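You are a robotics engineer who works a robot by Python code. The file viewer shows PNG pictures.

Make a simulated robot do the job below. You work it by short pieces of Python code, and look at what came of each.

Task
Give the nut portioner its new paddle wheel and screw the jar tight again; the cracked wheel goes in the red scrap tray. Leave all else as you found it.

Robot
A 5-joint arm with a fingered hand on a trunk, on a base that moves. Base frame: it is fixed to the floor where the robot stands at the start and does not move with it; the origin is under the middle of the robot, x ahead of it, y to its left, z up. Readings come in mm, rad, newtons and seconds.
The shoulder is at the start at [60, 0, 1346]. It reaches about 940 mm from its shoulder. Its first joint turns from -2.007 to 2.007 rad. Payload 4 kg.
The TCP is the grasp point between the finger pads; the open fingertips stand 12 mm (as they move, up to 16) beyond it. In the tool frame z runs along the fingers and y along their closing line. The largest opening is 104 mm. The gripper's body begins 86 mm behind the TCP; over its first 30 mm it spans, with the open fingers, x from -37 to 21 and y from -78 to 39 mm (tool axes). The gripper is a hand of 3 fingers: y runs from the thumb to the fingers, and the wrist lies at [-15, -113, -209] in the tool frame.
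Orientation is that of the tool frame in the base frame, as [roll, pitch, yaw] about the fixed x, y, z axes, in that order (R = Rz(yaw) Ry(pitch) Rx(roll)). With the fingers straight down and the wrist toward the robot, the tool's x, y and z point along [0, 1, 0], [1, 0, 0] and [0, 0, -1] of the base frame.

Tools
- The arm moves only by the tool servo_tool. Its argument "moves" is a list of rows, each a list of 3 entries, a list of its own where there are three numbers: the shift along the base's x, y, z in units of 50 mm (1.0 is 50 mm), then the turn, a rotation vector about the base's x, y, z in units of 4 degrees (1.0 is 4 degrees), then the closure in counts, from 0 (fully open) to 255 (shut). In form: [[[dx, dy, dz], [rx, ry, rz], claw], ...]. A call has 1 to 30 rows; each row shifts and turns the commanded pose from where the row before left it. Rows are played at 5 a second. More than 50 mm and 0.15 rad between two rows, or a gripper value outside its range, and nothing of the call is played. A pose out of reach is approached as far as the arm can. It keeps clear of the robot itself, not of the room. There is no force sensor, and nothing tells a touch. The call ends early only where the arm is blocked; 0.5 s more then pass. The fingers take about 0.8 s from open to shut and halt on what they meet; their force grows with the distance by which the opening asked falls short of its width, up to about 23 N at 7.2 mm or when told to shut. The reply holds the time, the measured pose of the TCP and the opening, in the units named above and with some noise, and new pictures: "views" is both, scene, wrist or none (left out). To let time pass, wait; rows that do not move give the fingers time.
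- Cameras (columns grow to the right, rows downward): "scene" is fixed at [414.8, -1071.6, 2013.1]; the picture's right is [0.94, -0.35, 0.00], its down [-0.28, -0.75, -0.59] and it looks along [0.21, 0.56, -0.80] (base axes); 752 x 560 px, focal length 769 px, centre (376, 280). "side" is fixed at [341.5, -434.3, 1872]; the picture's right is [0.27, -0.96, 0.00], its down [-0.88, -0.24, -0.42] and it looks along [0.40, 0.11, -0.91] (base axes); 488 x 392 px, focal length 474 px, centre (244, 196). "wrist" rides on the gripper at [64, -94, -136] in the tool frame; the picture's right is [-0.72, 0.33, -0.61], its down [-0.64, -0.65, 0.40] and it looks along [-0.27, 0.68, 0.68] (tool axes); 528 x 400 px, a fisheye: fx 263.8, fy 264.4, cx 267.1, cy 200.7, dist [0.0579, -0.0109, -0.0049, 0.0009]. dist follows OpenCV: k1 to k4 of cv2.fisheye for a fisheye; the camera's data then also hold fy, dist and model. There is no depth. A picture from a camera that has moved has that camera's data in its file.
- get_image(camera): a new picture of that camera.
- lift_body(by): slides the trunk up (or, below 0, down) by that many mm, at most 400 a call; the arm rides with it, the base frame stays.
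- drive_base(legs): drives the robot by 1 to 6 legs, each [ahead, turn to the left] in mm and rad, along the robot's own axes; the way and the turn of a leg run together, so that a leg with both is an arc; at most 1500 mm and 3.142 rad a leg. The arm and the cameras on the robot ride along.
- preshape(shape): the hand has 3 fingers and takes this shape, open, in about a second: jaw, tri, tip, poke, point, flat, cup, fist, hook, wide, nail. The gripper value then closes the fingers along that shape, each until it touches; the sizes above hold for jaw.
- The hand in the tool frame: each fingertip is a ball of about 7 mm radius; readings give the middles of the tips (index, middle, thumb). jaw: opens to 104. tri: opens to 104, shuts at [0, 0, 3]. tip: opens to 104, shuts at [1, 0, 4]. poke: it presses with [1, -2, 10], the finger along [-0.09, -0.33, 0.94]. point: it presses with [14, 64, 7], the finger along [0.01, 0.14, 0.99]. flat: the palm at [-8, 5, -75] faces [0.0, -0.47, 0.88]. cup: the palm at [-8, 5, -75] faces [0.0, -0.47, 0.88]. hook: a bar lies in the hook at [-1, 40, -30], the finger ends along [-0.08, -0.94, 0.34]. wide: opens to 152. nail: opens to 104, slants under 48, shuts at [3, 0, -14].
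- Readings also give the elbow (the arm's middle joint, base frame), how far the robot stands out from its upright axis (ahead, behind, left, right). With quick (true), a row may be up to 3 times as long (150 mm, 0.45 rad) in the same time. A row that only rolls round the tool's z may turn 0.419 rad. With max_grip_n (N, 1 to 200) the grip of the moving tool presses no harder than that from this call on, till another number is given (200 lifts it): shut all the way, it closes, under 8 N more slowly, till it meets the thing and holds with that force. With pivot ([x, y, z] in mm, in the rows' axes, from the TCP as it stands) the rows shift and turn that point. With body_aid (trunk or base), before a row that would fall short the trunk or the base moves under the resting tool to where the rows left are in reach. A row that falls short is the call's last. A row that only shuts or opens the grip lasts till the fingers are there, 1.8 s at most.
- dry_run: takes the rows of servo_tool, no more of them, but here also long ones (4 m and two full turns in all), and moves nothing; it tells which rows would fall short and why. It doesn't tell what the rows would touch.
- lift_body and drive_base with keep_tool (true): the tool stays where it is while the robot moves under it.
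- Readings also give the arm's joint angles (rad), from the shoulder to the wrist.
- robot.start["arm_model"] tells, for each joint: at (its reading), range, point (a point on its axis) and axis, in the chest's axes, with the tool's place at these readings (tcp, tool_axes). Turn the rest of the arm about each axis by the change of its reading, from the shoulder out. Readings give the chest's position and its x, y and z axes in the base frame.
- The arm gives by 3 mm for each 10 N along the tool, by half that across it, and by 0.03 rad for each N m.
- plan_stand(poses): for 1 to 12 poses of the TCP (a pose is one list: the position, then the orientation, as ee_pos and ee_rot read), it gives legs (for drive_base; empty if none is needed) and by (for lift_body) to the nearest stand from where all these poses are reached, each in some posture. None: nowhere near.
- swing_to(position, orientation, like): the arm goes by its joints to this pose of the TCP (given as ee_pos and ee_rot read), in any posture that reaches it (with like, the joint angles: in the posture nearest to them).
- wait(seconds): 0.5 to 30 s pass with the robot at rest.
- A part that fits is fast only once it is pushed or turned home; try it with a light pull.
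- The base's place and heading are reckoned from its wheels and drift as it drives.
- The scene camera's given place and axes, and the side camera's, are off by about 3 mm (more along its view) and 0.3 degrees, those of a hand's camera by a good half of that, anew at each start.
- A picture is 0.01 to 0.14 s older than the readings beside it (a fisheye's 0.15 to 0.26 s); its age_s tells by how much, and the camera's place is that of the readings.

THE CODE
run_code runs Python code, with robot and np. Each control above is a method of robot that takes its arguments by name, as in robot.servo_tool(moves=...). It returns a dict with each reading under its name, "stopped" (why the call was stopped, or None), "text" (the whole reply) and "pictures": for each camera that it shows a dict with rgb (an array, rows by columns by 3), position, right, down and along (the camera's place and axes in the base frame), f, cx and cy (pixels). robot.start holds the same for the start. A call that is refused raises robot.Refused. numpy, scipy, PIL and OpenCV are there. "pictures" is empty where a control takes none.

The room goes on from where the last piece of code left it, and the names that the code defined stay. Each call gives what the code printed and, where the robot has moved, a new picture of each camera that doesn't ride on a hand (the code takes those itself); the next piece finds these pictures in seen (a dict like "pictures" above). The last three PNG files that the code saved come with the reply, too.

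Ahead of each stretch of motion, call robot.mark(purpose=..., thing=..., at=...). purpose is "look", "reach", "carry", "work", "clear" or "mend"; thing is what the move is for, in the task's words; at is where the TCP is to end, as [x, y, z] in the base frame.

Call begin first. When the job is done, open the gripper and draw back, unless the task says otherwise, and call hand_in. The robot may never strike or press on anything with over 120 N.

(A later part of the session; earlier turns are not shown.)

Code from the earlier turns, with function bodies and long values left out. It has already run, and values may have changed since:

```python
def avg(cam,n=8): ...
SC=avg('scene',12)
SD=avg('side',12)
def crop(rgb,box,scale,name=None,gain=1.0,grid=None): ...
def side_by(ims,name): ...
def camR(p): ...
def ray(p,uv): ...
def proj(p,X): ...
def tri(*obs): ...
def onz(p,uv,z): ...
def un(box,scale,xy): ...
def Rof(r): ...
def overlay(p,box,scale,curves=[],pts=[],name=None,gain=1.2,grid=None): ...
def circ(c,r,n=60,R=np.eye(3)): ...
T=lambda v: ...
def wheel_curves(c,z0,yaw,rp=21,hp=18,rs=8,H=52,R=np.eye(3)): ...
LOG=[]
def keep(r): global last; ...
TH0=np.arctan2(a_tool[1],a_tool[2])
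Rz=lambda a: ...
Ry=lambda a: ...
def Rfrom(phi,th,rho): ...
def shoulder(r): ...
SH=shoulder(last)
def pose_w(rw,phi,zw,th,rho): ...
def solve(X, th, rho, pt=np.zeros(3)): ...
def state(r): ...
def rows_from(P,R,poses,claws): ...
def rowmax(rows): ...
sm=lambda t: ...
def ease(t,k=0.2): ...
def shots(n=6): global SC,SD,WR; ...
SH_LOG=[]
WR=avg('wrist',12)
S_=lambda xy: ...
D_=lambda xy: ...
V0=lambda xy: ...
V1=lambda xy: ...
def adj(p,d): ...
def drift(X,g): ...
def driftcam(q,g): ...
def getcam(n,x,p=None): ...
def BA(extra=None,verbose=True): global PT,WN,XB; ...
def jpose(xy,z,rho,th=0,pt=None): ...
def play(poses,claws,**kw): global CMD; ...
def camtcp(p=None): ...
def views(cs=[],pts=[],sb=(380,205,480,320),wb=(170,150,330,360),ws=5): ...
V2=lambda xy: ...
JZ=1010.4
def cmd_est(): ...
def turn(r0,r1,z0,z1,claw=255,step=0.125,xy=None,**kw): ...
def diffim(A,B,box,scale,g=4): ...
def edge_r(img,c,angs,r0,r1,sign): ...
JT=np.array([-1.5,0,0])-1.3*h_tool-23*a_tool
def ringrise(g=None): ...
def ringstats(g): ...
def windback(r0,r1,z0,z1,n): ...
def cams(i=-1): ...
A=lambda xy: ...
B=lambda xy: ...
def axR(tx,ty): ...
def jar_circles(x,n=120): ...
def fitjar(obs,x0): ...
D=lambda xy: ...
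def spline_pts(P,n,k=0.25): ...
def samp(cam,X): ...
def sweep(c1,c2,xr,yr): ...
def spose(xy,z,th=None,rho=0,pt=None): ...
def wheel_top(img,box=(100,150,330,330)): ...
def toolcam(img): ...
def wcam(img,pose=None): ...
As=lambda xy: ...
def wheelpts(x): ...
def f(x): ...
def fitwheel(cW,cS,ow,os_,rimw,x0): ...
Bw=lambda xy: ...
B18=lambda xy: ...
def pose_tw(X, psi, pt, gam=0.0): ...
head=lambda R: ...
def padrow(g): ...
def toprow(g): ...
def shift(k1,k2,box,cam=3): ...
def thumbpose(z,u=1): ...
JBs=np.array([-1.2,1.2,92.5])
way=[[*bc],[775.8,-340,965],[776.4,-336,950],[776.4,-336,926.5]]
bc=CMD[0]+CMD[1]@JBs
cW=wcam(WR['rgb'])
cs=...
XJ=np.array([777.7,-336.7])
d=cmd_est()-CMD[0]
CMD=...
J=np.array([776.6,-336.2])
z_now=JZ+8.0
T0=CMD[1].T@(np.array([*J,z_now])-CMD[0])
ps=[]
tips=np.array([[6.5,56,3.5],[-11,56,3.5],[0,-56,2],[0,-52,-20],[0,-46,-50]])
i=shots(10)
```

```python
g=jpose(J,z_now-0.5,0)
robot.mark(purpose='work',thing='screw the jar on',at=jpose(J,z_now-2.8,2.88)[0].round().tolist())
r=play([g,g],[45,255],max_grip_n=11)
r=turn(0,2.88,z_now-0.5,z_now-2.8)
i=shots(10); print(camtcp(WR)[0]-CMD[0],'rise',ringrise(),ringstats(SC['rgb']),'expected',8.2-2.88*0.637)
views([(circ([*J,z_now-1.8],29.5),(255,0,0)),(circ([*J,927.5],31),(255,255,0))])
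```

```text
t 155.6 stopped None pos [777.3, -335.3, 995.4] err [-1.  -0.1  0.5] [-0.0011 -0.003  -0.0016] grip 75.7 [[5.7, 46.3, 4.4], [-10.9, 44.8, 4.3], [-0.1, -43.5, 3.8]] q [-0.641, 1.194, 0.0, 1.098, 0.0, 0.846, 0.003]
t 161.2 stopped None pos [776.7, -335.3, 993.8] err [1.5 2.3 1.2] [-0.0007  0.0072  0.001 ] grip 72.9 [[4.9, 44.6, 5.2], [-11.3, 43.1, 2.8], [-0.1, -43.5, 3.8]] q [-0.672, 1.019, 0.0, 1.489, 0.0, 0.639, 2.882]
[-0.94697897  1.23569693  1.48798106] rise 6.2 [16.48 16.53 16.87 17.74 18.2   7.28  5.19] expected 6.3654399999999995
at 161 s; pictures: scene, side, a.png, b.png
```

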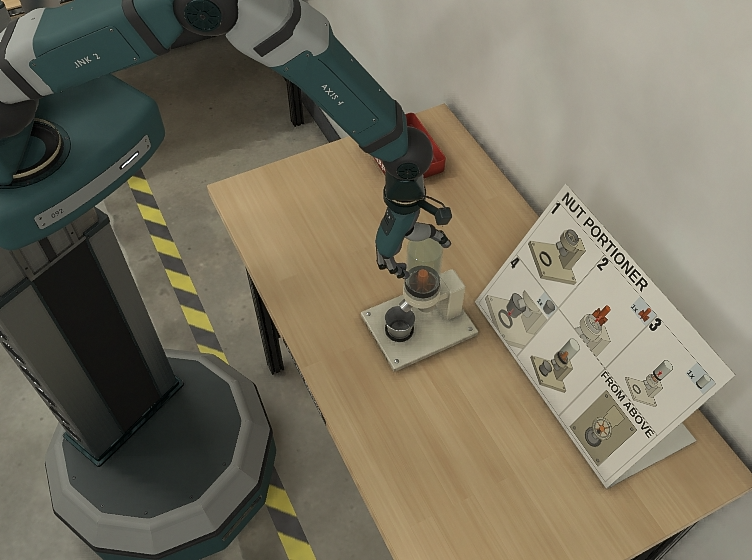

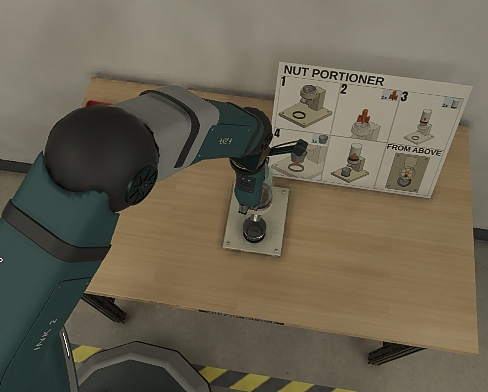

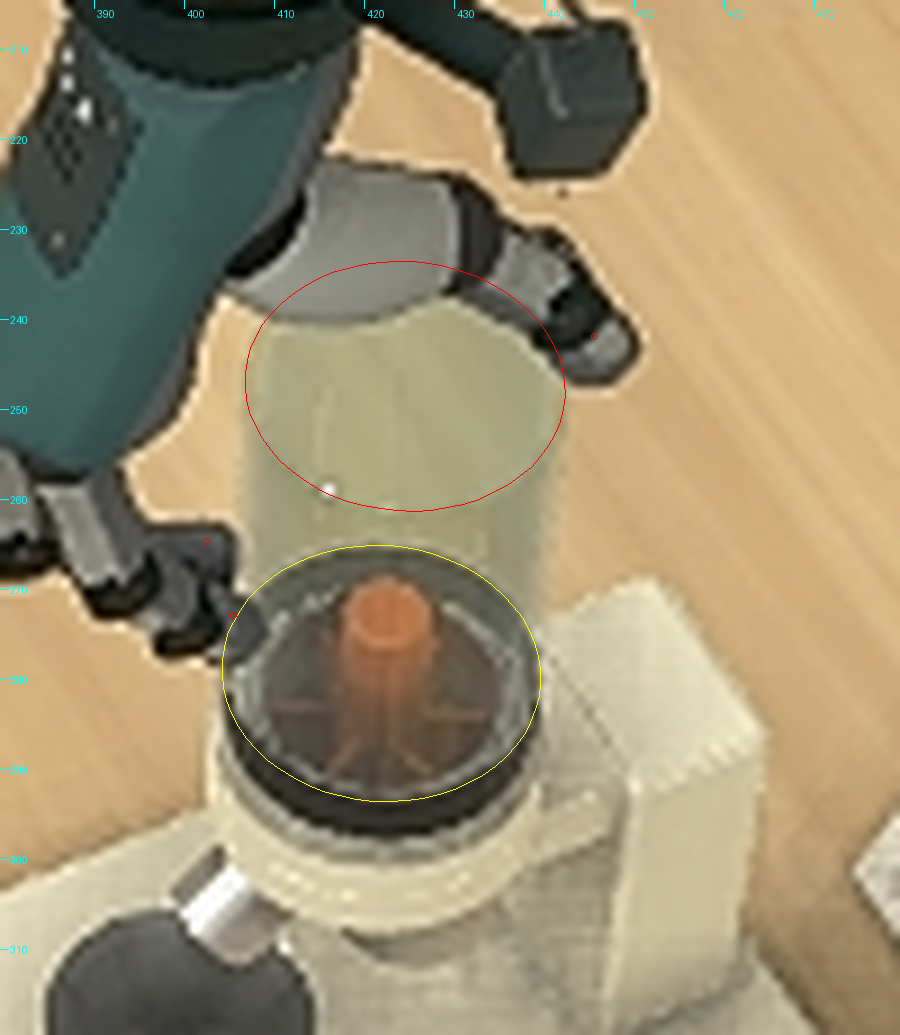

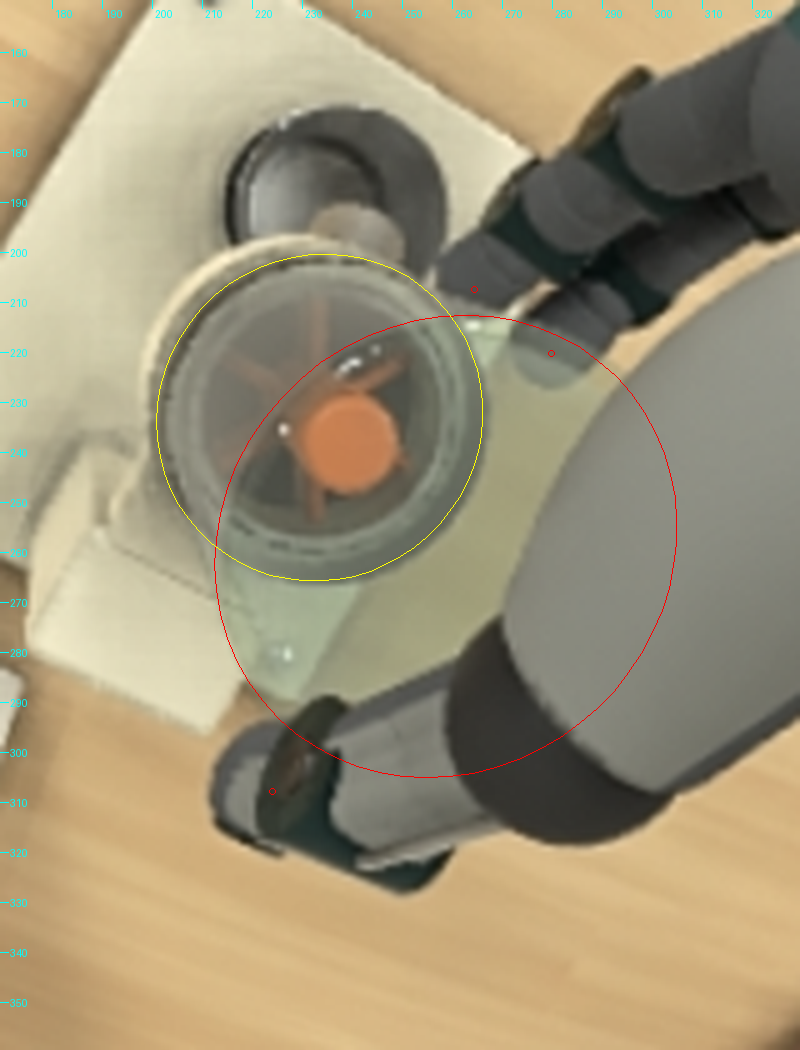

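```python
def regrip(r0,r1,z0,z1,n,grip):
    global CMD
    robot.mark(purpose='reach',thing='jar, new grip for the next turn',at=jpose(J,z1,r1)[0].round().tolist())
    play([CMD],8)
    d=cmd_est()-CMD[0]; print('drift',d.round(1))
    if np.linalg.norm(d)>1.0: CMD=(CMD[0]+d,CMD[1])
    ps,cl=windback(r0,r1,z0,z1,n); ps=ps[1:]+[ps[-1],ps[-1]]; cl=cl[1:]+[42,255]
    if len(ps)>30:
        play(ps[:-26],cl[:-26]); ps=ps[-26:]; cl=cl[-26:]
    return play(ps,cl,max_grip_n=grip)
z_prev=z_now-2.8; z_now=JZ+6.2
r=regrip(2.88,-2.88,z_prev,z_now-0.5,44,13)
robot.mark(purpose='work',thing='screw the jar on',at=jpose(J,z_now-4.5,2.88)[0].round().tolist())
r=turn(-2.88,0,z_now-0.5,z_now-2.6,step=0.135)
i=shots(6); print('rise',ringrise(),ringstats(SC['rgb']),'expected',6.2-2.88*0.637)
r=turn(0,2.88,z_now-2.6,z_now-4.5,step=0.135)
i=shots(10); print(camtcp(WR)[0]-CMD[0],'rise',ringrise(),ringstats(SC['rgb']),'expected',6.2-5.76*0.637)
views([(circ([*J,z_now-3.7],29.5),(255,0,0)),(circ([*J,923.8],31),(255,255,0))])
```

```text
t 162.5 stopped None pos [776.5, -338.0, 992.0] err [ 1.3 -0.4 -0.6] [-0.0011 -0.0008  0.003 ] grip 98.1 [[6.1, 56.0, 4.4], [-11.2, 56.9, 3.5], [-0.4, -59.1, 1.6]] q [-0.67, 1.018, 0.0, 1.496, 0.0, 0.627, 2.878]
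drift [ 0.1 -0.1 -0.1]
t 166.8 stopped None pos [779.7, -335.1, 991.1] err [ 1.2  0.7 -1.9] [0.0009 0.0029 0.0022] grip 98.0 [[6.3, 55.5, 4.7], [-11.2, 56.9, 3.5], [0.0, -58.1, 1.6]] q [-0.623, 1.192, 0.0, 1.11, 0.0, 0.843, 0.279]
t 173.3 stopped None pos [774.6, -337.0, 994.2] err [-0.1 -0.2  1.1] [-0.0012  0.0021 -0.0031] grip 74.2 [[4.9, 42.9, 3.6], [-11.0, 43.8, 3.8], [1.1, -43.5, 3.1]] q [-0.702, 1.03, 0.0, 1.464, 0.0, 0.651, -2.876]
t 178.4 stopped None pos [779.8, -333.2, 991.3] err [1.5 2.  0.3] [-0.0028 -0.0077 -0.0036] grip 71.9 [[5.5, 41.8, 4.1], [-11.4, 42.9, 2.9], [1.1, -43.5, 3.1]] q [-0.642, 1.204, 0.0, 1.087, 0.0, 0.841, 0.005]
rise 4.63 [16.65 15.81 17.41 17.42 18.05  7.14  6.57] expected 4.36544
t 183.5 stopped None pos [775.8, -338.7, 989.9] err [ 0.6 -1.1  0.8] [0.0013 0.0071 0.    ] grip 70.4 [[4.6, 41.9, 3.6], [-11.1, 43.2, 3.7], [1.1, -43.5, 3.1]] q [-0.668, 1.028, 0.0, 1.482, 0.0, 0.639, 2.88]
[-1.50861009 -0.1497962   1.02421476] rise 2.77 [16.48 15.18 17.92 17.61 18.01  7.57  4.72] expected 2.5308800000000002
at 184 s; pictures: scene, side, a.png, b.png
```

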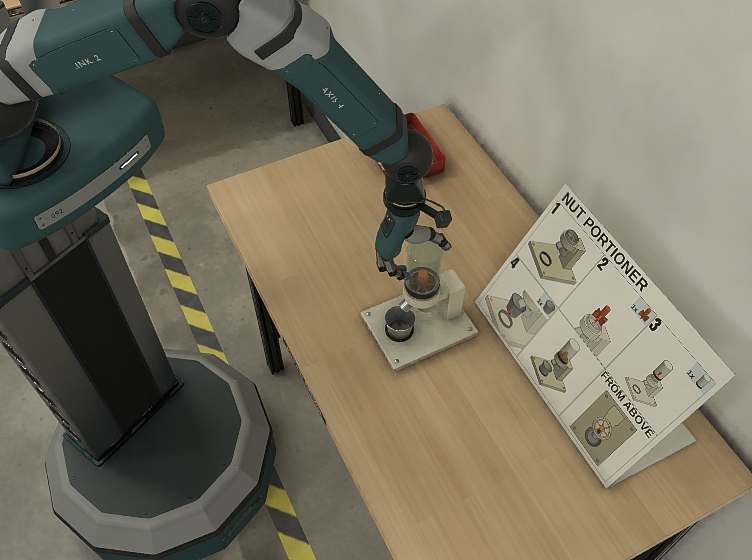

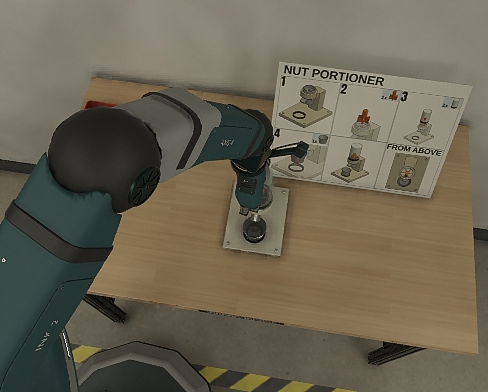

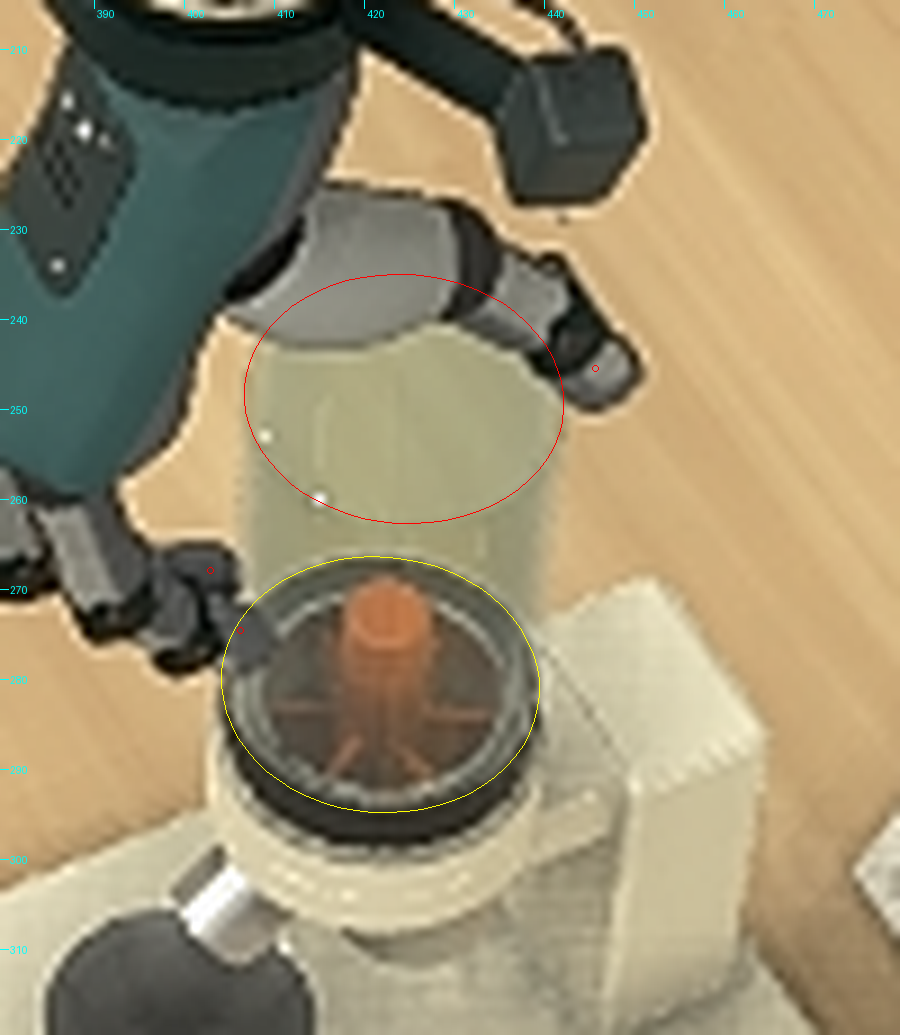

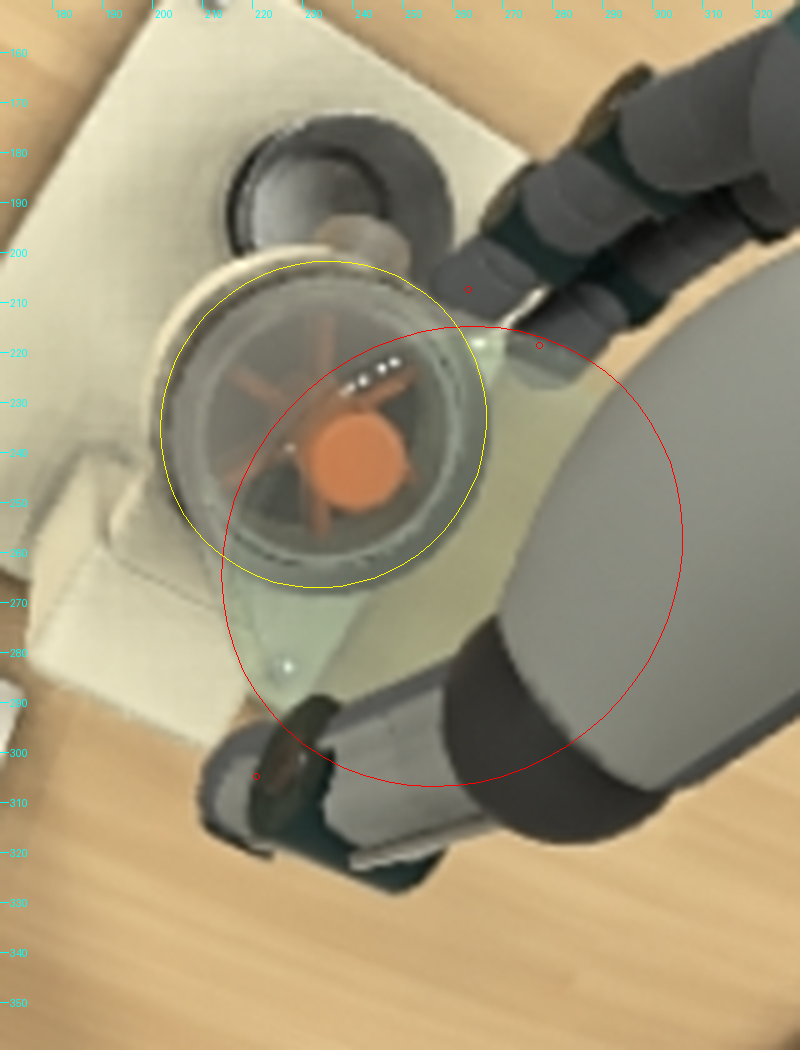

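```python
print(CMD, z_now, JZ, J)
print(ringrise(), ringstats(SC['rgb']))
```

```text
(array([ 775.22386066, -337.6289507 ,  989.09982633]), array([[-0.05219098, -0.79753628,  0.60100914],
       [-0.99863712,  0.04174365, -0.03132693],
       [-0.00010395, -0.60182502, -0.79862797]])) 1016.6 1010.4 [ 776.6 -336.2]
2.77 [16.48 15.18 17.92 17.61 18.01  7.57  4.72]
at 184 s; pictures: none, as the robot has not moved
```

```python
z_prev=z_now-4.5; z_now=JZ+2.7
r=regrip(2.88,-2.88,z_prev,z_now-0.5,44,200)
k=shots(4); print(ringrise(), ringstats(SC['rgb']))
robot.mark(purpose='work',thing='screw the jar tight',at=jpose(J,z_now-2.6,0)[0].round().tolist())
r=turn(-2.88,0,z_now-0.5,z_now-2.6,step=0.135)
k=shots(6); print(ringrise(), ringstats(SC['rgb']))
```

```text
t 184.9 stopped None pos [776.3, -337.8, 987.6] err [ 1.1 -0.2 -1.5] [0.0009 0.0001 0.003 ] grip 95.4 [[6.4, 56.3, 3.6], [-11.2, 57.0, 4.1], [0.2, -58.1, 1.9]] q [-0.668, 1.026, 0.0, 1.491, 0.0, 0.623, 2.878]
drift [-0.2  0.  -1. ]
t 189.3 stopped None pos [779.7, -336.0, 988.8] err [ 1.2 -0.2 -0.7] [0.0016 0.0073 0.0052] grip 94.9 [[6.4, 56.3, 3.6], [-11.2, 57.0, 4.1], [0.2, -58.1, 1.9]] q [-0.623, 1.203, 0.0, 1.101, 0.0, 0.843, 0.274]
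t 196.0 stopped None pos [775.2, -336.2, 990.1] err [0.5 0.6 0.5] [ 0.0004  0.0047 -0.0001] grip 73.5 [[6.2, 43.7, 3.8], [-11.6, 44.3, 4.1], [-0.3, -43.3, 2.6]] q [-0.702, 1.04, 0.0, 1.456, 0.0, 0.651, -2.878]
2.9 [16.2  15.22 17.93 17.61 18.   11.39  5.88]
t 201.3 stopped None pos [778.7, -334.5, 988.0] err [0.4 0.7 0.5] [-0.0041 -0.0115 -0.0046] grip 72.7 [[6.3, 41.8, 4.5], [-10.7, 43.1, 3.8], [0.5, -43.2, 3.4]] q [-0.641, 1.208, 0.0, 1.091, 0.0, 0.829, 0.007]
0.59 [15.63 14.64 18.69 17.71 17.92  7.05 11.85]
at 201 s; pictures: scene, side
```

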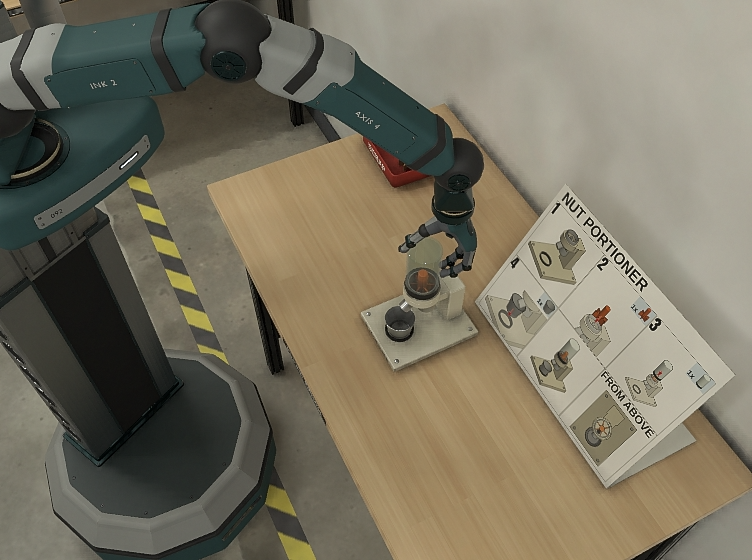

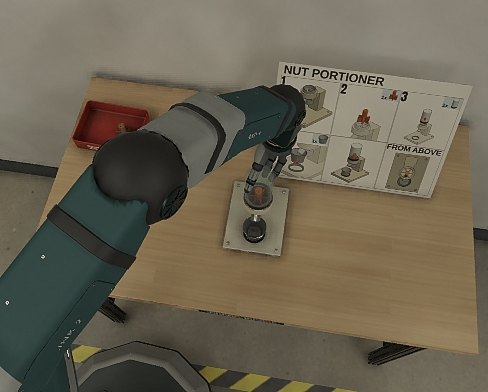

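```python
zc=z_now-2.6
r=turn(0,1.4,zc,zc-1.0,step=0.11); zc-=1.0
k=shots(6); print(k,ringrise(), ringstats(SC['rgb']))
side_by([crop(SH_LOG[0][1]['rgb'],(395,225,485,325),6,gain=1.3),crop(SH_LOG[k-1][1]['rgb'],(395,225,485,325),6,gain=1.3),crop(SC['rgb'],(395,225,485,325),6,gain=1.3)],'a.png')
side_by([crop(SH_LOG[k-1][3]['rgb'],(130,100,400,380),3,gain=1.3),crop(WR['rgb'],(130,100,400,380),3,gain=1.3)],'b.png')
```

```text
t 204.7 stopped None pos [783.1, -338.1, 987.9] err [ 5.3 -0.3  1.4] [-0.0099 -0.0215  0.0117] grip 68.6 [[8.1, 38.1, 4.0], [-10.0, 43.4, 2.6], [3.3, -43.0, 3.5]] q [-0.599, 1.093, 0.0, 1.342, 0.0, 0.682, 1.391]
69 2.73 [15.51 16.21 18.89 17.67 18.16 12.47  5.86]
at 205 s; pictures: scene, side, a.png, b.png
```

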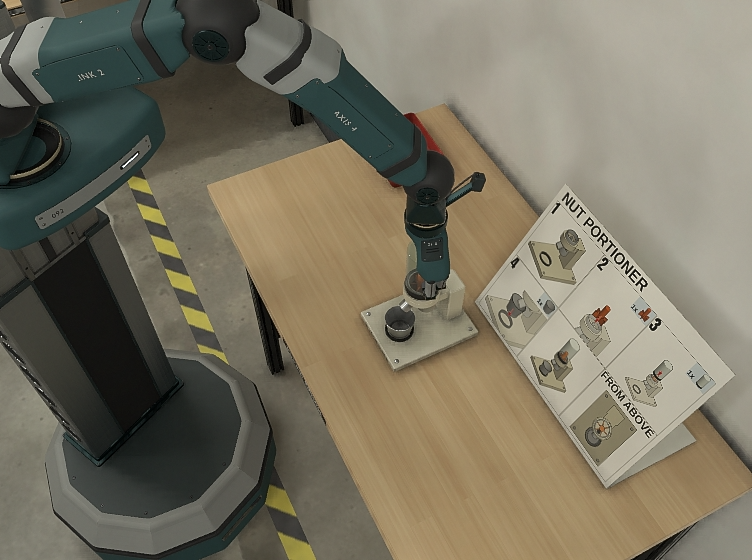

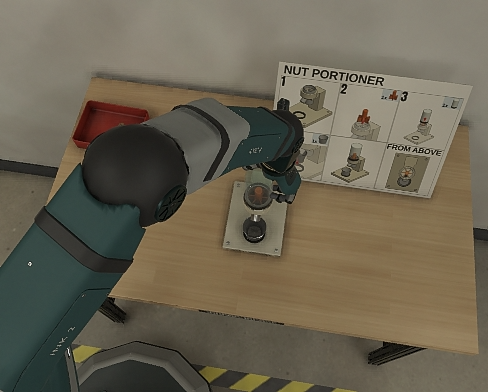

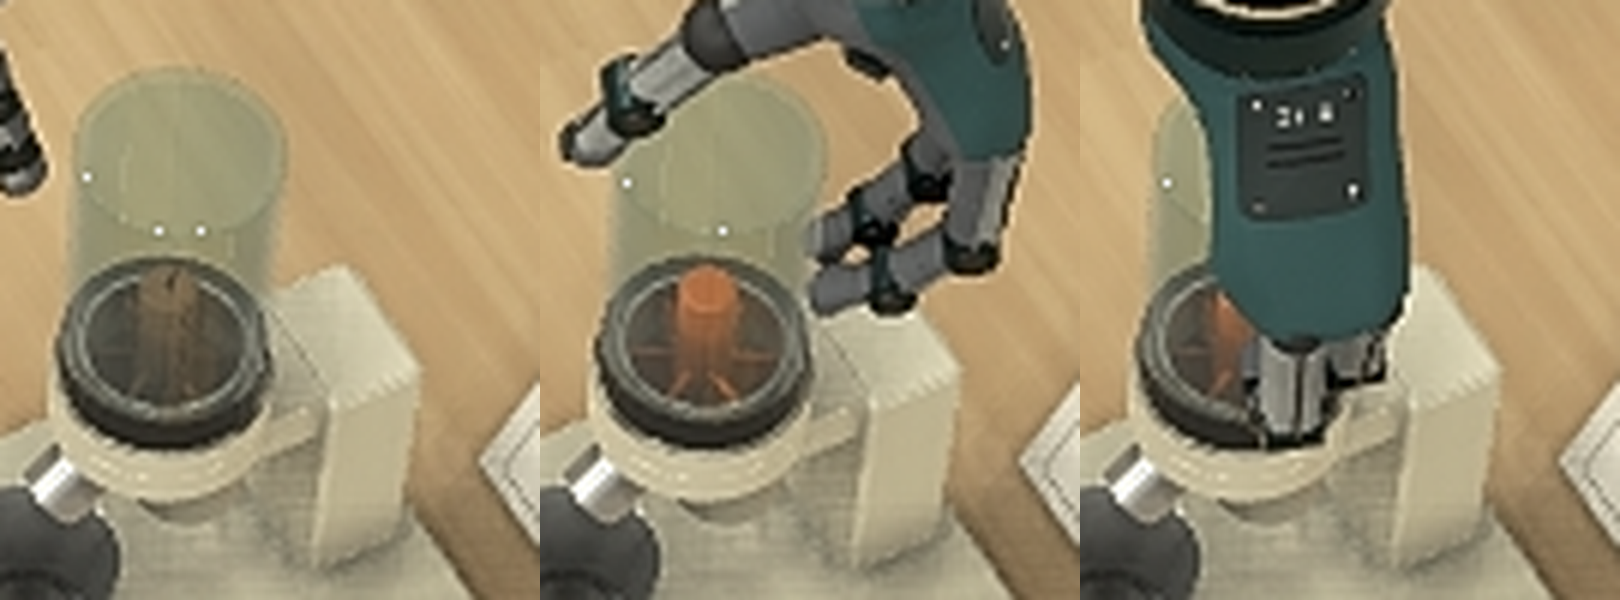

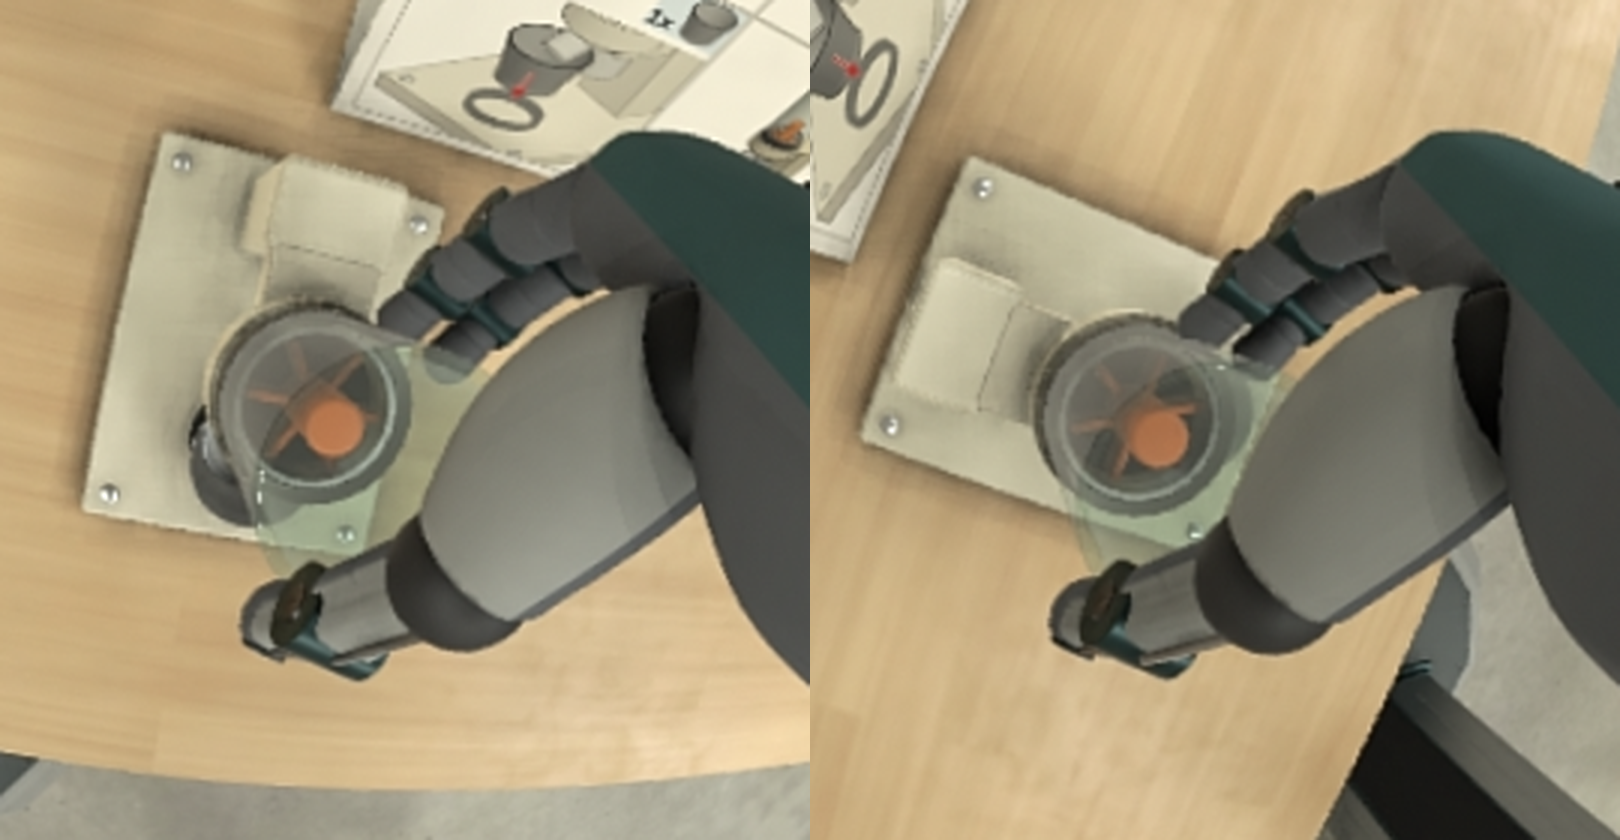

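```python
print(len(LOG), type(LOG[0]), list(LOG[-1].keys()) if isinstance(LOG[-1],dict) else None)
for i,l in enumerate(LOG[:16]):
    try: print(i,l['time'],l['ee_pos'],np.round(l['ee_rot'],3),l['grip_width'],l['fingertips'],l['joint angles'][-1])
    except Exception as e: print(i,e)
print([ (i,s[0]) for i,s in enumerate(SH_LOG[:14])])
k=shots(16)
print(ringstats(SC['rgb']), ringstats(SH_LOG[0][1]['rgb']))
side_by([crop(SH_LOG[0][2]['rgb'],(230,140,310,230),8,gain=1.3),crop(SD['rgb'],(230,140,310,230),8,gain=1.3)],'a.png')
side_by([crop(SH_LOG[i][3]['rgb'],(170,170,330,330),3.3,gain=1.3) for i in (1,2,k)],'b.png')
```

```text
79 <class 'dict'> ['stopped', 'text', 'time', 'ee_pos', 'ee_rot', 'grip_width', 'shape', 'fingertips', 'joint angles', 'elbow', "joints allow a turn about the tool's z of", 'trunk travel left (down, up)', 'robot x, y, heading', 'stands out', 'chest position', 'chest axes']
0 3.1 [245.1, -435.4, 883.5] [ 2.649 -0.05   0.005] 103.6 [[6.5, 58.2, 3.0], [-11.6, 59.6, 4.1], [-0.6, -58.5, 1.4]] 0.054
1 8.9 [770.1, -347.4, 1082.9] [-2.5    0.001 -1.611] 103.8 [[6.5, 58.2, 3.0], [-11.6, 59.6, 4.1], [-0.6, -58.5, 1.4]] 2.847
2 10.9 [772.9, -340.2, 992.1] [-2.497  0.001 -1.595] 91.7 [[6.6, 54.6, 4.2], [-11.4, 55.2, 4.4], [1.5, -54.7, 1.8]] 2.848
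3 12.3 [777.2, -337.6, 990.3] [-2.501  0.002 -1.596] 70.2 [[6.2, 43.0, 4.0], [-10.5, 43.4, 3.2], [-0.9, -40.9, 3.1]] 2.852
4 15.5 [780.1, -338.9, 992.3] [-2.497 -0.003 -0.07 ] 66.5 [[5.5, 41.2, 4.5], [-10.4, 42.4, 4.3], [-0.9, -40.9, 3.1]] 1.255
5 20.7 [774.6, -331.8, 996.6] [-2.496  0.002  2.911] 64.4 [[5.5, 41.2, 4.5], [-11.0, 42.8, 3.8], [0.1, -39.9, 3.2]] -1.593
6 23.6 [773.8, -336.5, 999.8] [-2.501 -0.001 -2.118] 65.5 [[6.7, 41.2, 3.7], [-10.0, 42.6, 4.3], [1.2, -39.6, 3.0]] -2.875
7 34.0 [779.8, -336.9, 992.7] [-2.498 -0.002  0.8  ] 95.3 [[6.4, 55.7, 3.8], [-10.5, 57.6, 3.4], [0.7, -58.1, 1.8]] 0.405
8 38.2 [775.9, -336.9, 992.3] [-2.494  0.    -1.595] 97.0 [[6.6, 52.3, 5.0], [-10.8, 54.5, 3.8], [-0.3, -53.1, 3.0]] 2.85
9 39.9 [775.4, -338.9, 991.8] [-2.494  0.    -1.593] 75.0 [[5.9, 44.7, 4.2], [-11.9, 45.2, 3.6], [0.0, -44.2, 3.5]] 2.847
10 44.4 [780.6, -335.2, 993.1] [-2.501 -0.003  0.701] 73.2 [[6.1, 42.7, 4.2], [-11.3, 43.6, 3.9], [1.0, -42.6, 3.1]] 0.501
11 47.8 [775.2, -332.8, 995.6] [-2.496  0.005  2.503] 72.4 [[6.6, 43.8, 4.2], [-10.9, 44.2, 4.3], [0.0, -41.3, 3.1]] -1.201
12 51.2 [775.6, -337.6, 997.8] [-2.504 -0.002 -2.116] 72.0 [[6.6, 43.8, 4.2], [-11.7, 43.9, 4.0], [0.0, -41.3, 3.1]] -2.876
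13 52.0 [776.0, -337.9, 999.8] [-2.501  0.    -2.118] 70.9 [[5.9, 42.5, 4.1], [-11.1, 43.2, 4.5], [0.0, -41.3, 3.1]] -2.875
14 56.1 [776.7, -334.3, 999.9] [-2.497  0.     2.569] 97.5 [[5.8, 57.2, 3.4], [-11.9, 58.3, 4.2], [0.3, -58.4, 2.2]] -1.265
15 63.7 [776.1, -338.7, 996.4] [-2.496  0.004 -0.508] 78.7 [[6.2, 43.7, 5.2], [-10.6, 41.4, 4.0], [-0.7, -44.6, 3.8]] 1.702
[(0, 1), (1, 2), (2, 3), (3, 4), (4, 5), (5, 6), (6, 7), (7, 8), (8, 10), (9, 11), (10, 12), (11, 13), (12, 16), (13, 17)]
[15.51 16.07 18.89 17.67 18.36 12.47  5.91] [15.53 15.06 18.85 17.63 17.84  7.    3.96]
at 205 s; pictures: a.png, b.png
```

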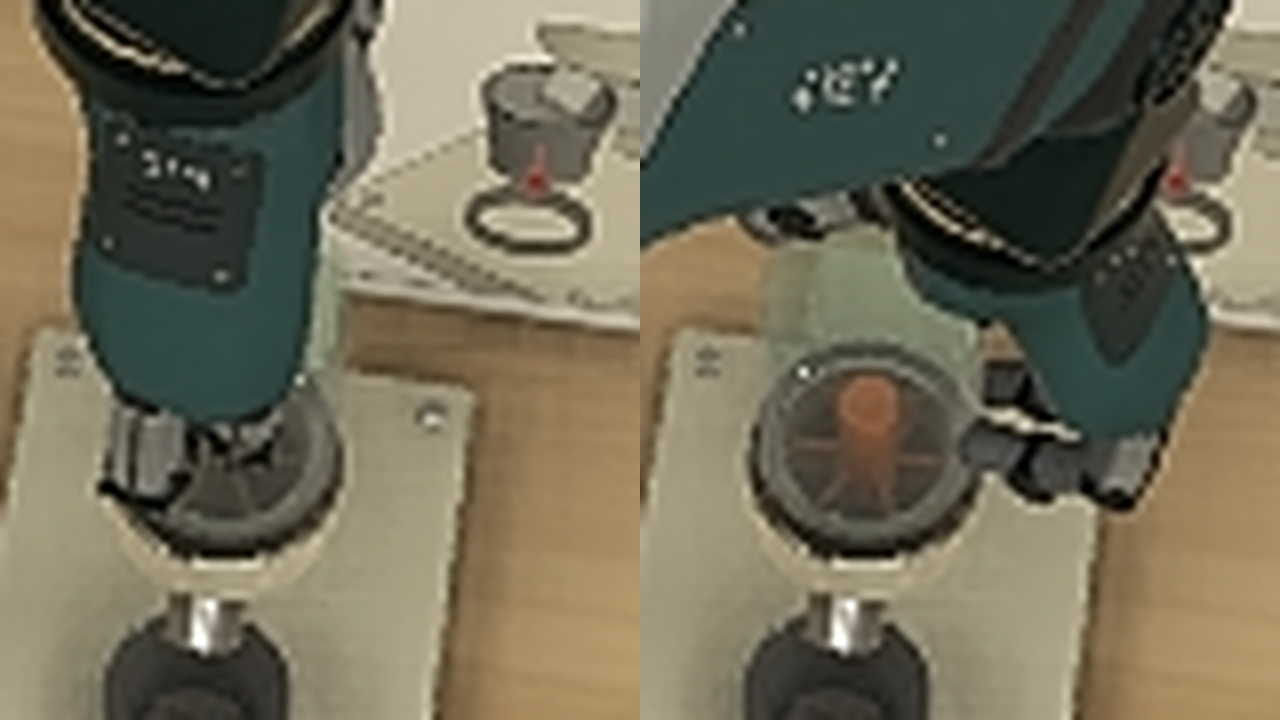

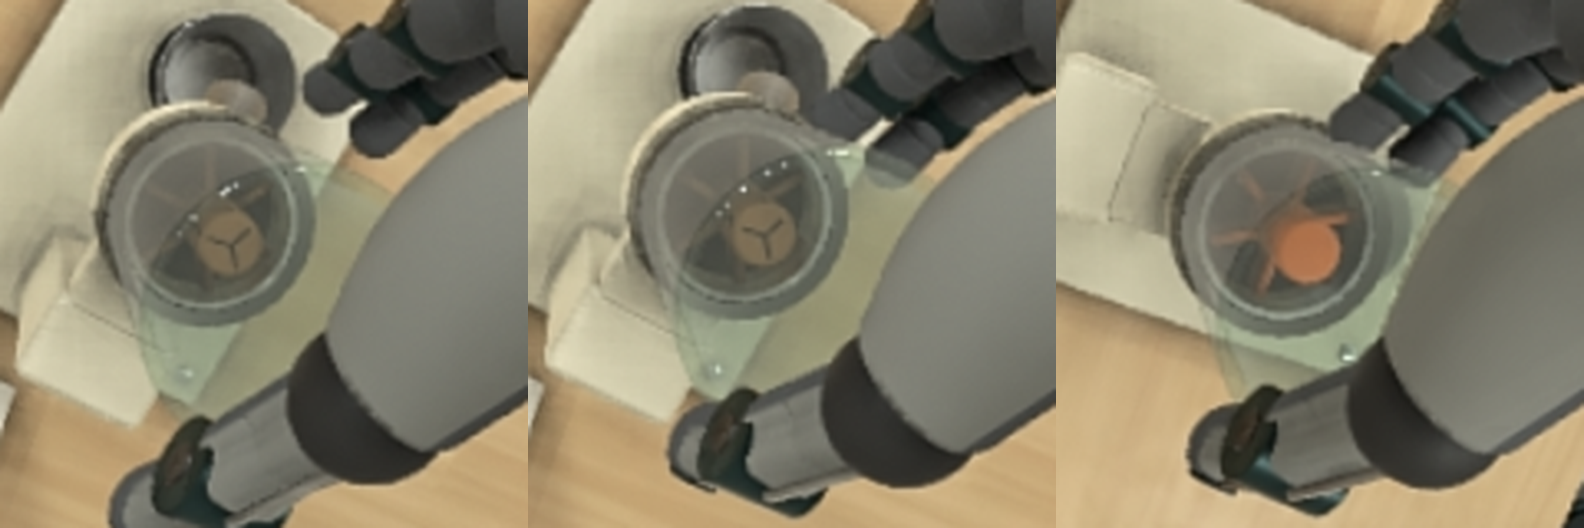

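```python
def hp(g,box,s=10,amp=6):
    import cv2
    a=np.asarray(g,dtype=np.float32).mean(2); b=a-cv2.GaussianBlur(a,(0,0),2.5)
    return crop(np.repeat((128+amp*b)[...,None],3,2),box,s)
box=(400,230,448,305)
side_by([hp(SH_LOG[0][1]['rgb'],box),hp(SH_LOG[68][1]['rgb'],box),hp(SC['rgb'],box)],'a.png')
d=lambda A,B: crop(128+3*(np.asarray(A,float)-np.asarray(B,float)),box,10)
side_by([d(SH_LOG[67][1]['rgb'],SH_LOG[0][1]['rgb']),d(SH_LOG[68][1]['rgb'],SH_LOG[0][1]['rgb']),d(SC['rgb'],SH_LOG[0][1]['rgb'])],'b.png')
c=(421.5,281)
for i in (0,67,68,69,70):
    g=SH_LOG[i][1]['rgb']
    print(i,[round(float(edge_r(g,c,np.radians(np.arange(a0,a1,2)),r0,r1,1).mean()),2) for a0,a1,r0,r1 in ((100,120,14.5,20),(120,140,14.5,20),(140,160,14.5,20),(-160,-140,13,19.5),(-140,-122,13,19.5))])
```

```text
0 [18.75, 18.96, 18.63, 16.2, 15.06]
67 [17.95, 18.08, 18.11, 16.78, 15.81]
68 [18.51, 19.04, 18.5, 16.3, 15.28]
69 [18.79, 18.94, 18.65, 16.17, 15.07]
70 [18.79, 18.94, 18.65, 16.17, 15.07]
at 205 s; pictures: a.png, b.png
```

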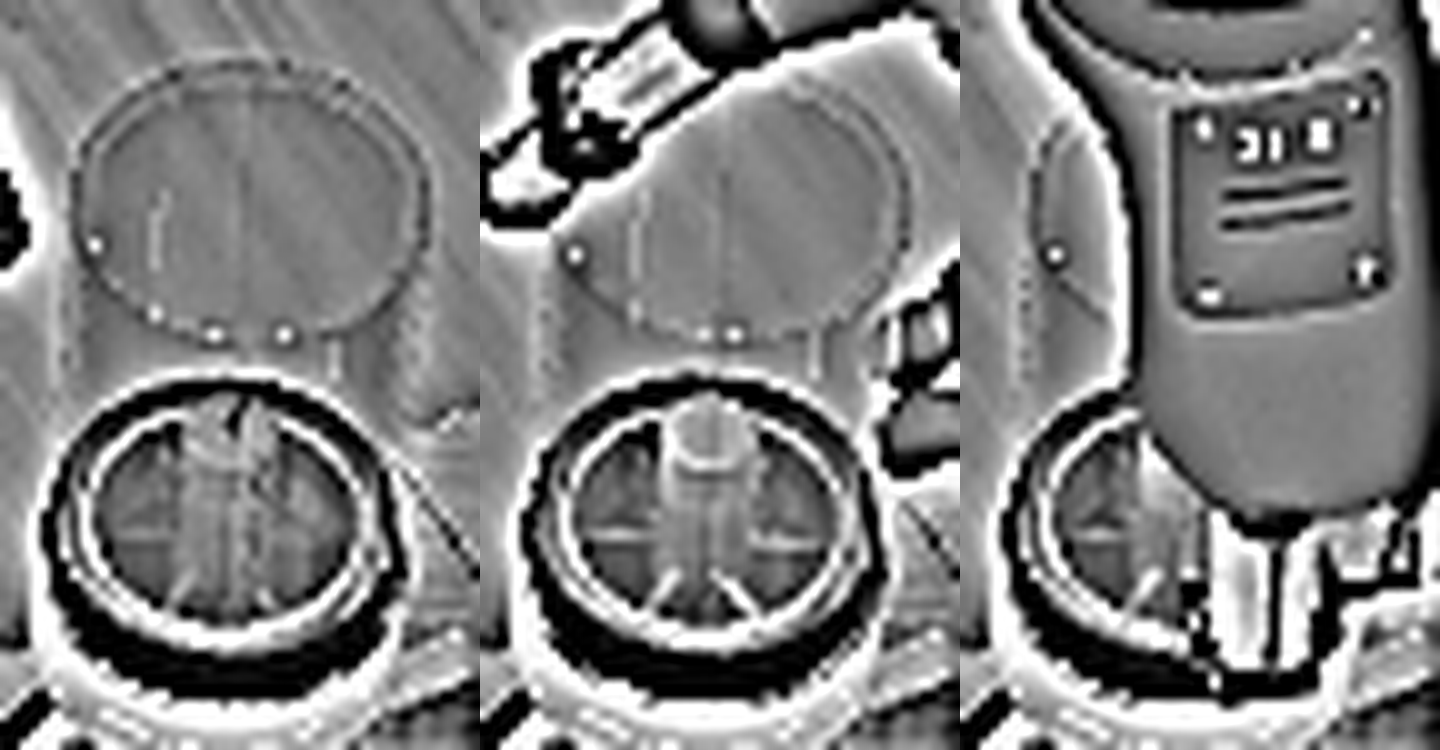

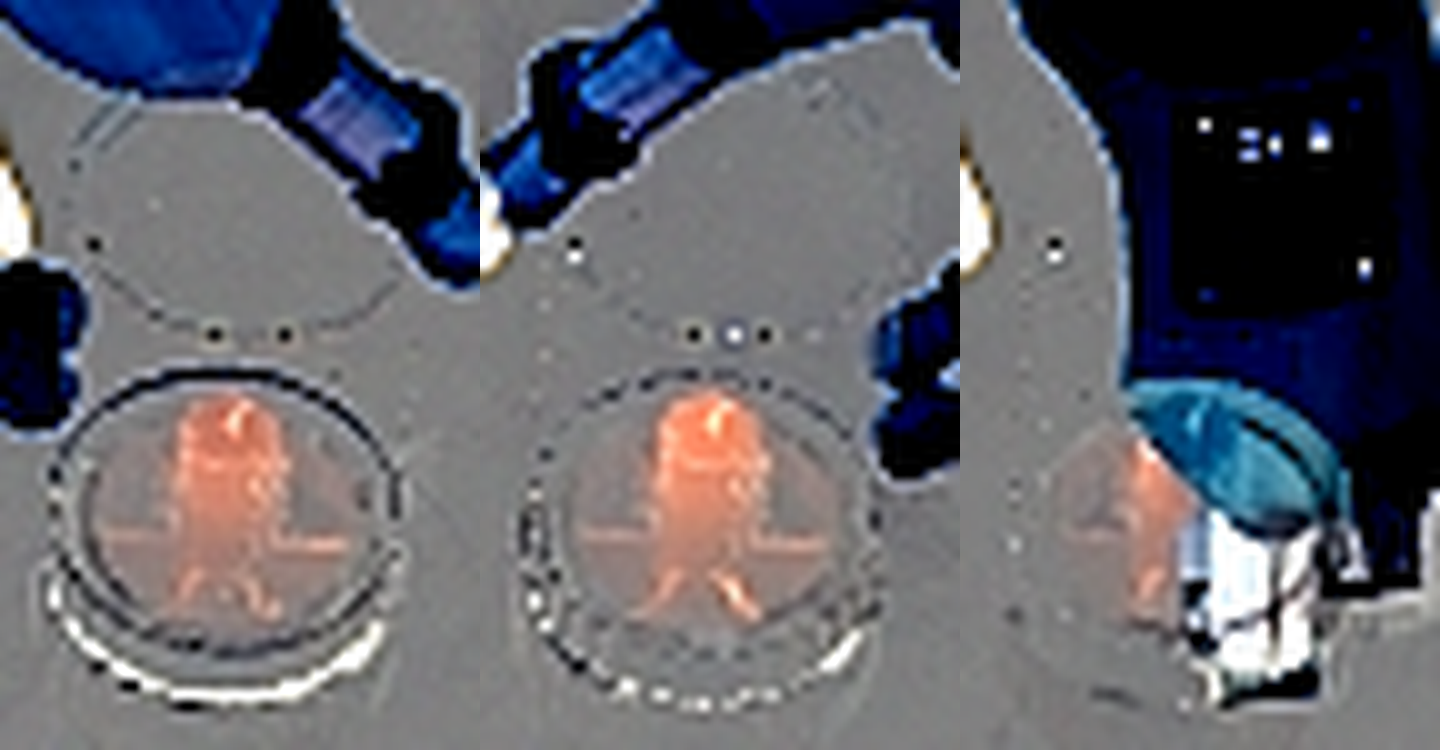

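```python
u=np.array(SH[:2])-J; u/=np.linalg.norm(u)
way=[np.r_[J,zc],np.r_[J,zc+45],np.r_[J,zc+90],np.r_[J+u*45,zc+128],np.r_[J+u*170,zc+140]]
pts=spline_pts(way,14)
ps=[jpose(p[:2],p[2],1.4) for p in pts]
for p,(P,R) in zip(pts,ps):
    print(np.round(p,1),'tips',(P+R@np.array([6,59,10])).round(),(P+R@np.array([0,-60,10])).round())
rows=rows_from(*CMD,ps,0); print(rowmax(rows)); print(robot.dry_run(moves=rows)['text'])
```

```text
[ 776.6 -336.2 1013.2] tips [ 775. -379.  947.] [ 789. -285. 1018.]
[ 776.6 -336.2 1024.4] tips [ 775. -379.  958.] [ 789. -285. 1030.]
[ 776.6 -336.2 1043.1] tips [ 775. -379.  977.] [ 789. -285. 1048.]
[ 776.6 -336.2 1068.9] tips [ 775. -379. 1002.] [ 789. -285. 1074.]
[ 776.6 -336.2 1095.3] tips [ 775. -379. 1029.] [ 789. -285. 1100.]
[ 768.  -333.4 1116.6] tips [ 766. -376. 1050.] [ 781. -282. 1122.]
[ 744.3 -325.5 1133.7] tips [ 742. -369. 1067.] [ 757. -274. 1139.]
[ 722.  -318.1 1140. ] tips [ 720. -361. 1074.] [ 735. -267. 1145.]
[ 699.4 -310.6 1143.9] tips [ 697. -354. 1077.] [ 713. -260. 1149.]
[ 675.3 -302.6 1146.7] tips [ 673. -346. 1080.] [ 689. -252. 1152.]
[ 650.6 -294.4 1148.6] tips [ 648. -337. 1082.] [ 664. -244. 1154.]
[ 631.3 -288.  1149.3] tips [ 629. -331. 1083.] [ 645. -237. 1154.]
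[ 619.3 -284.1 1149.5] tips [ 616. -327. 1083.] [ 633. -233. 1155.]
[ 615.2 -282.7 1149.5] tips [ 612. -326. 1083.] [ 629. -232. 1155.]
(np.float64(30.256464388249316), np.float64(0.004606164833121969))
every row is in reach
fingertips at the last pose, as now bent (base frame): [[618.0, -314.0, 1100.0], [600.0, -314.0, 1097.0], [629.0, -250.0, 1149.0]]
at 205 s; pictures: scene, side
```

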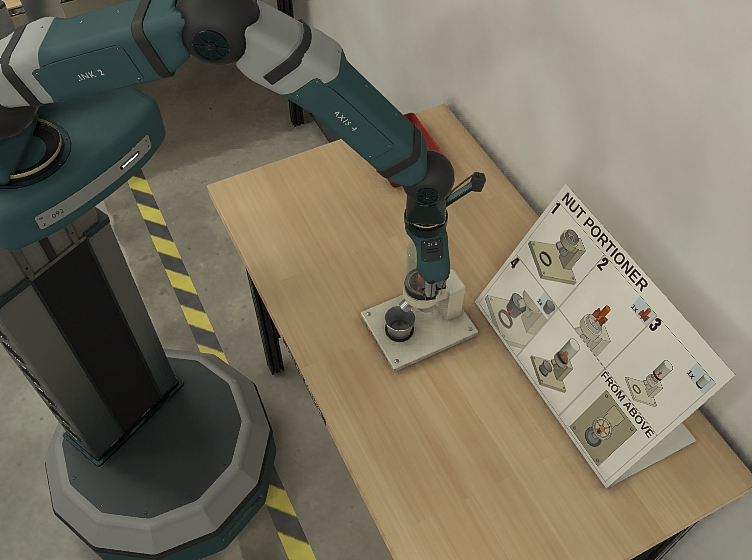

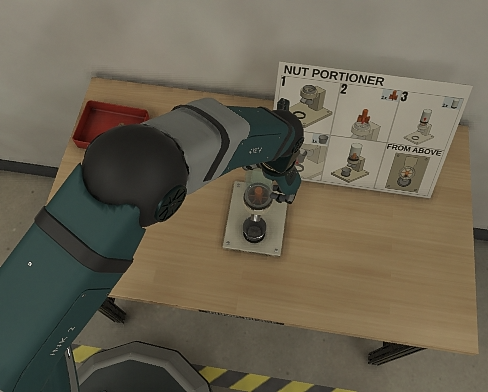

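```python
robot.mark(purpose='clear',thing='jar, screwed tight',at=ps[-1][0].round().tolist())
r=play([CMD],0)
assert r['grip_width']>90 and r['stopped'] is None
r=play(ps,0)
k=shots(12)
print(ringrise(), ringstats(SC['rgb']))
S0=robot.start['pictures']; print(list(S0))
box=(350,215,490,380)
side_by([crop(S0['scene']['rgb'],box,5,gain=1.3),crop(SC['rgb'],box,5,gain=1.3)],'a.png')
box=(400,230,448,305)
side_by([hp(SH_LOG[0][1]['rgb'],box),hp(SC['rgb'],box),crop(128+3*(np.asarray(SC['rgb'],float)-np.asarray(SH_LOG[0][1]['rgb'],float)),box,10)],'b.png')
side_by([crop(128+2*(np.asarray(SC['rgb'],float)-np.asarray(S0['scene']['rgb'],float)),(200,90,752,560),1.5),crop(128+2*(np.asarray(SD['rgb'],float)-np.asarray(S0['side']['rgb'],float)),(0,0,488,392),1.6)],'c.png')
```

```text
t 205.9 stopped None pos [778.8, -337.6, 985.8] err [ 1.   0.2 -0.7] [ 0.0007 -0.0002 -0.0013] grip 98.9 [[5.8, 58.3, 3.8], [-11.0, 59.1, 4.2], [1.4, -59.8, 1.0]] q [-0.597, 1.101, 0.0, 1.333, 0.0, 0.707, 1.401]
t 209.0 stopped None pos [619.0, -284.9, 1125.6] err [ 2.6 -0.6 -0.9] [-0.0007  0.0022  0.0045] grip 103.9 [[5.8, 58.3, 3.8], [-11.0, 59.1, 4.2], [-0.4, -60.2, 2.3]] q [-0.572, 0.45, 0.0, 2.103, 0.0, 0.59, 1.4]
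0.19 [15.51 15.02 18.84 17.67 17.83  6.91  5.87]
['scene', 'wrist', 'side']
at 209 s; pictures: scene, side, a.png, b.png, c.png
```

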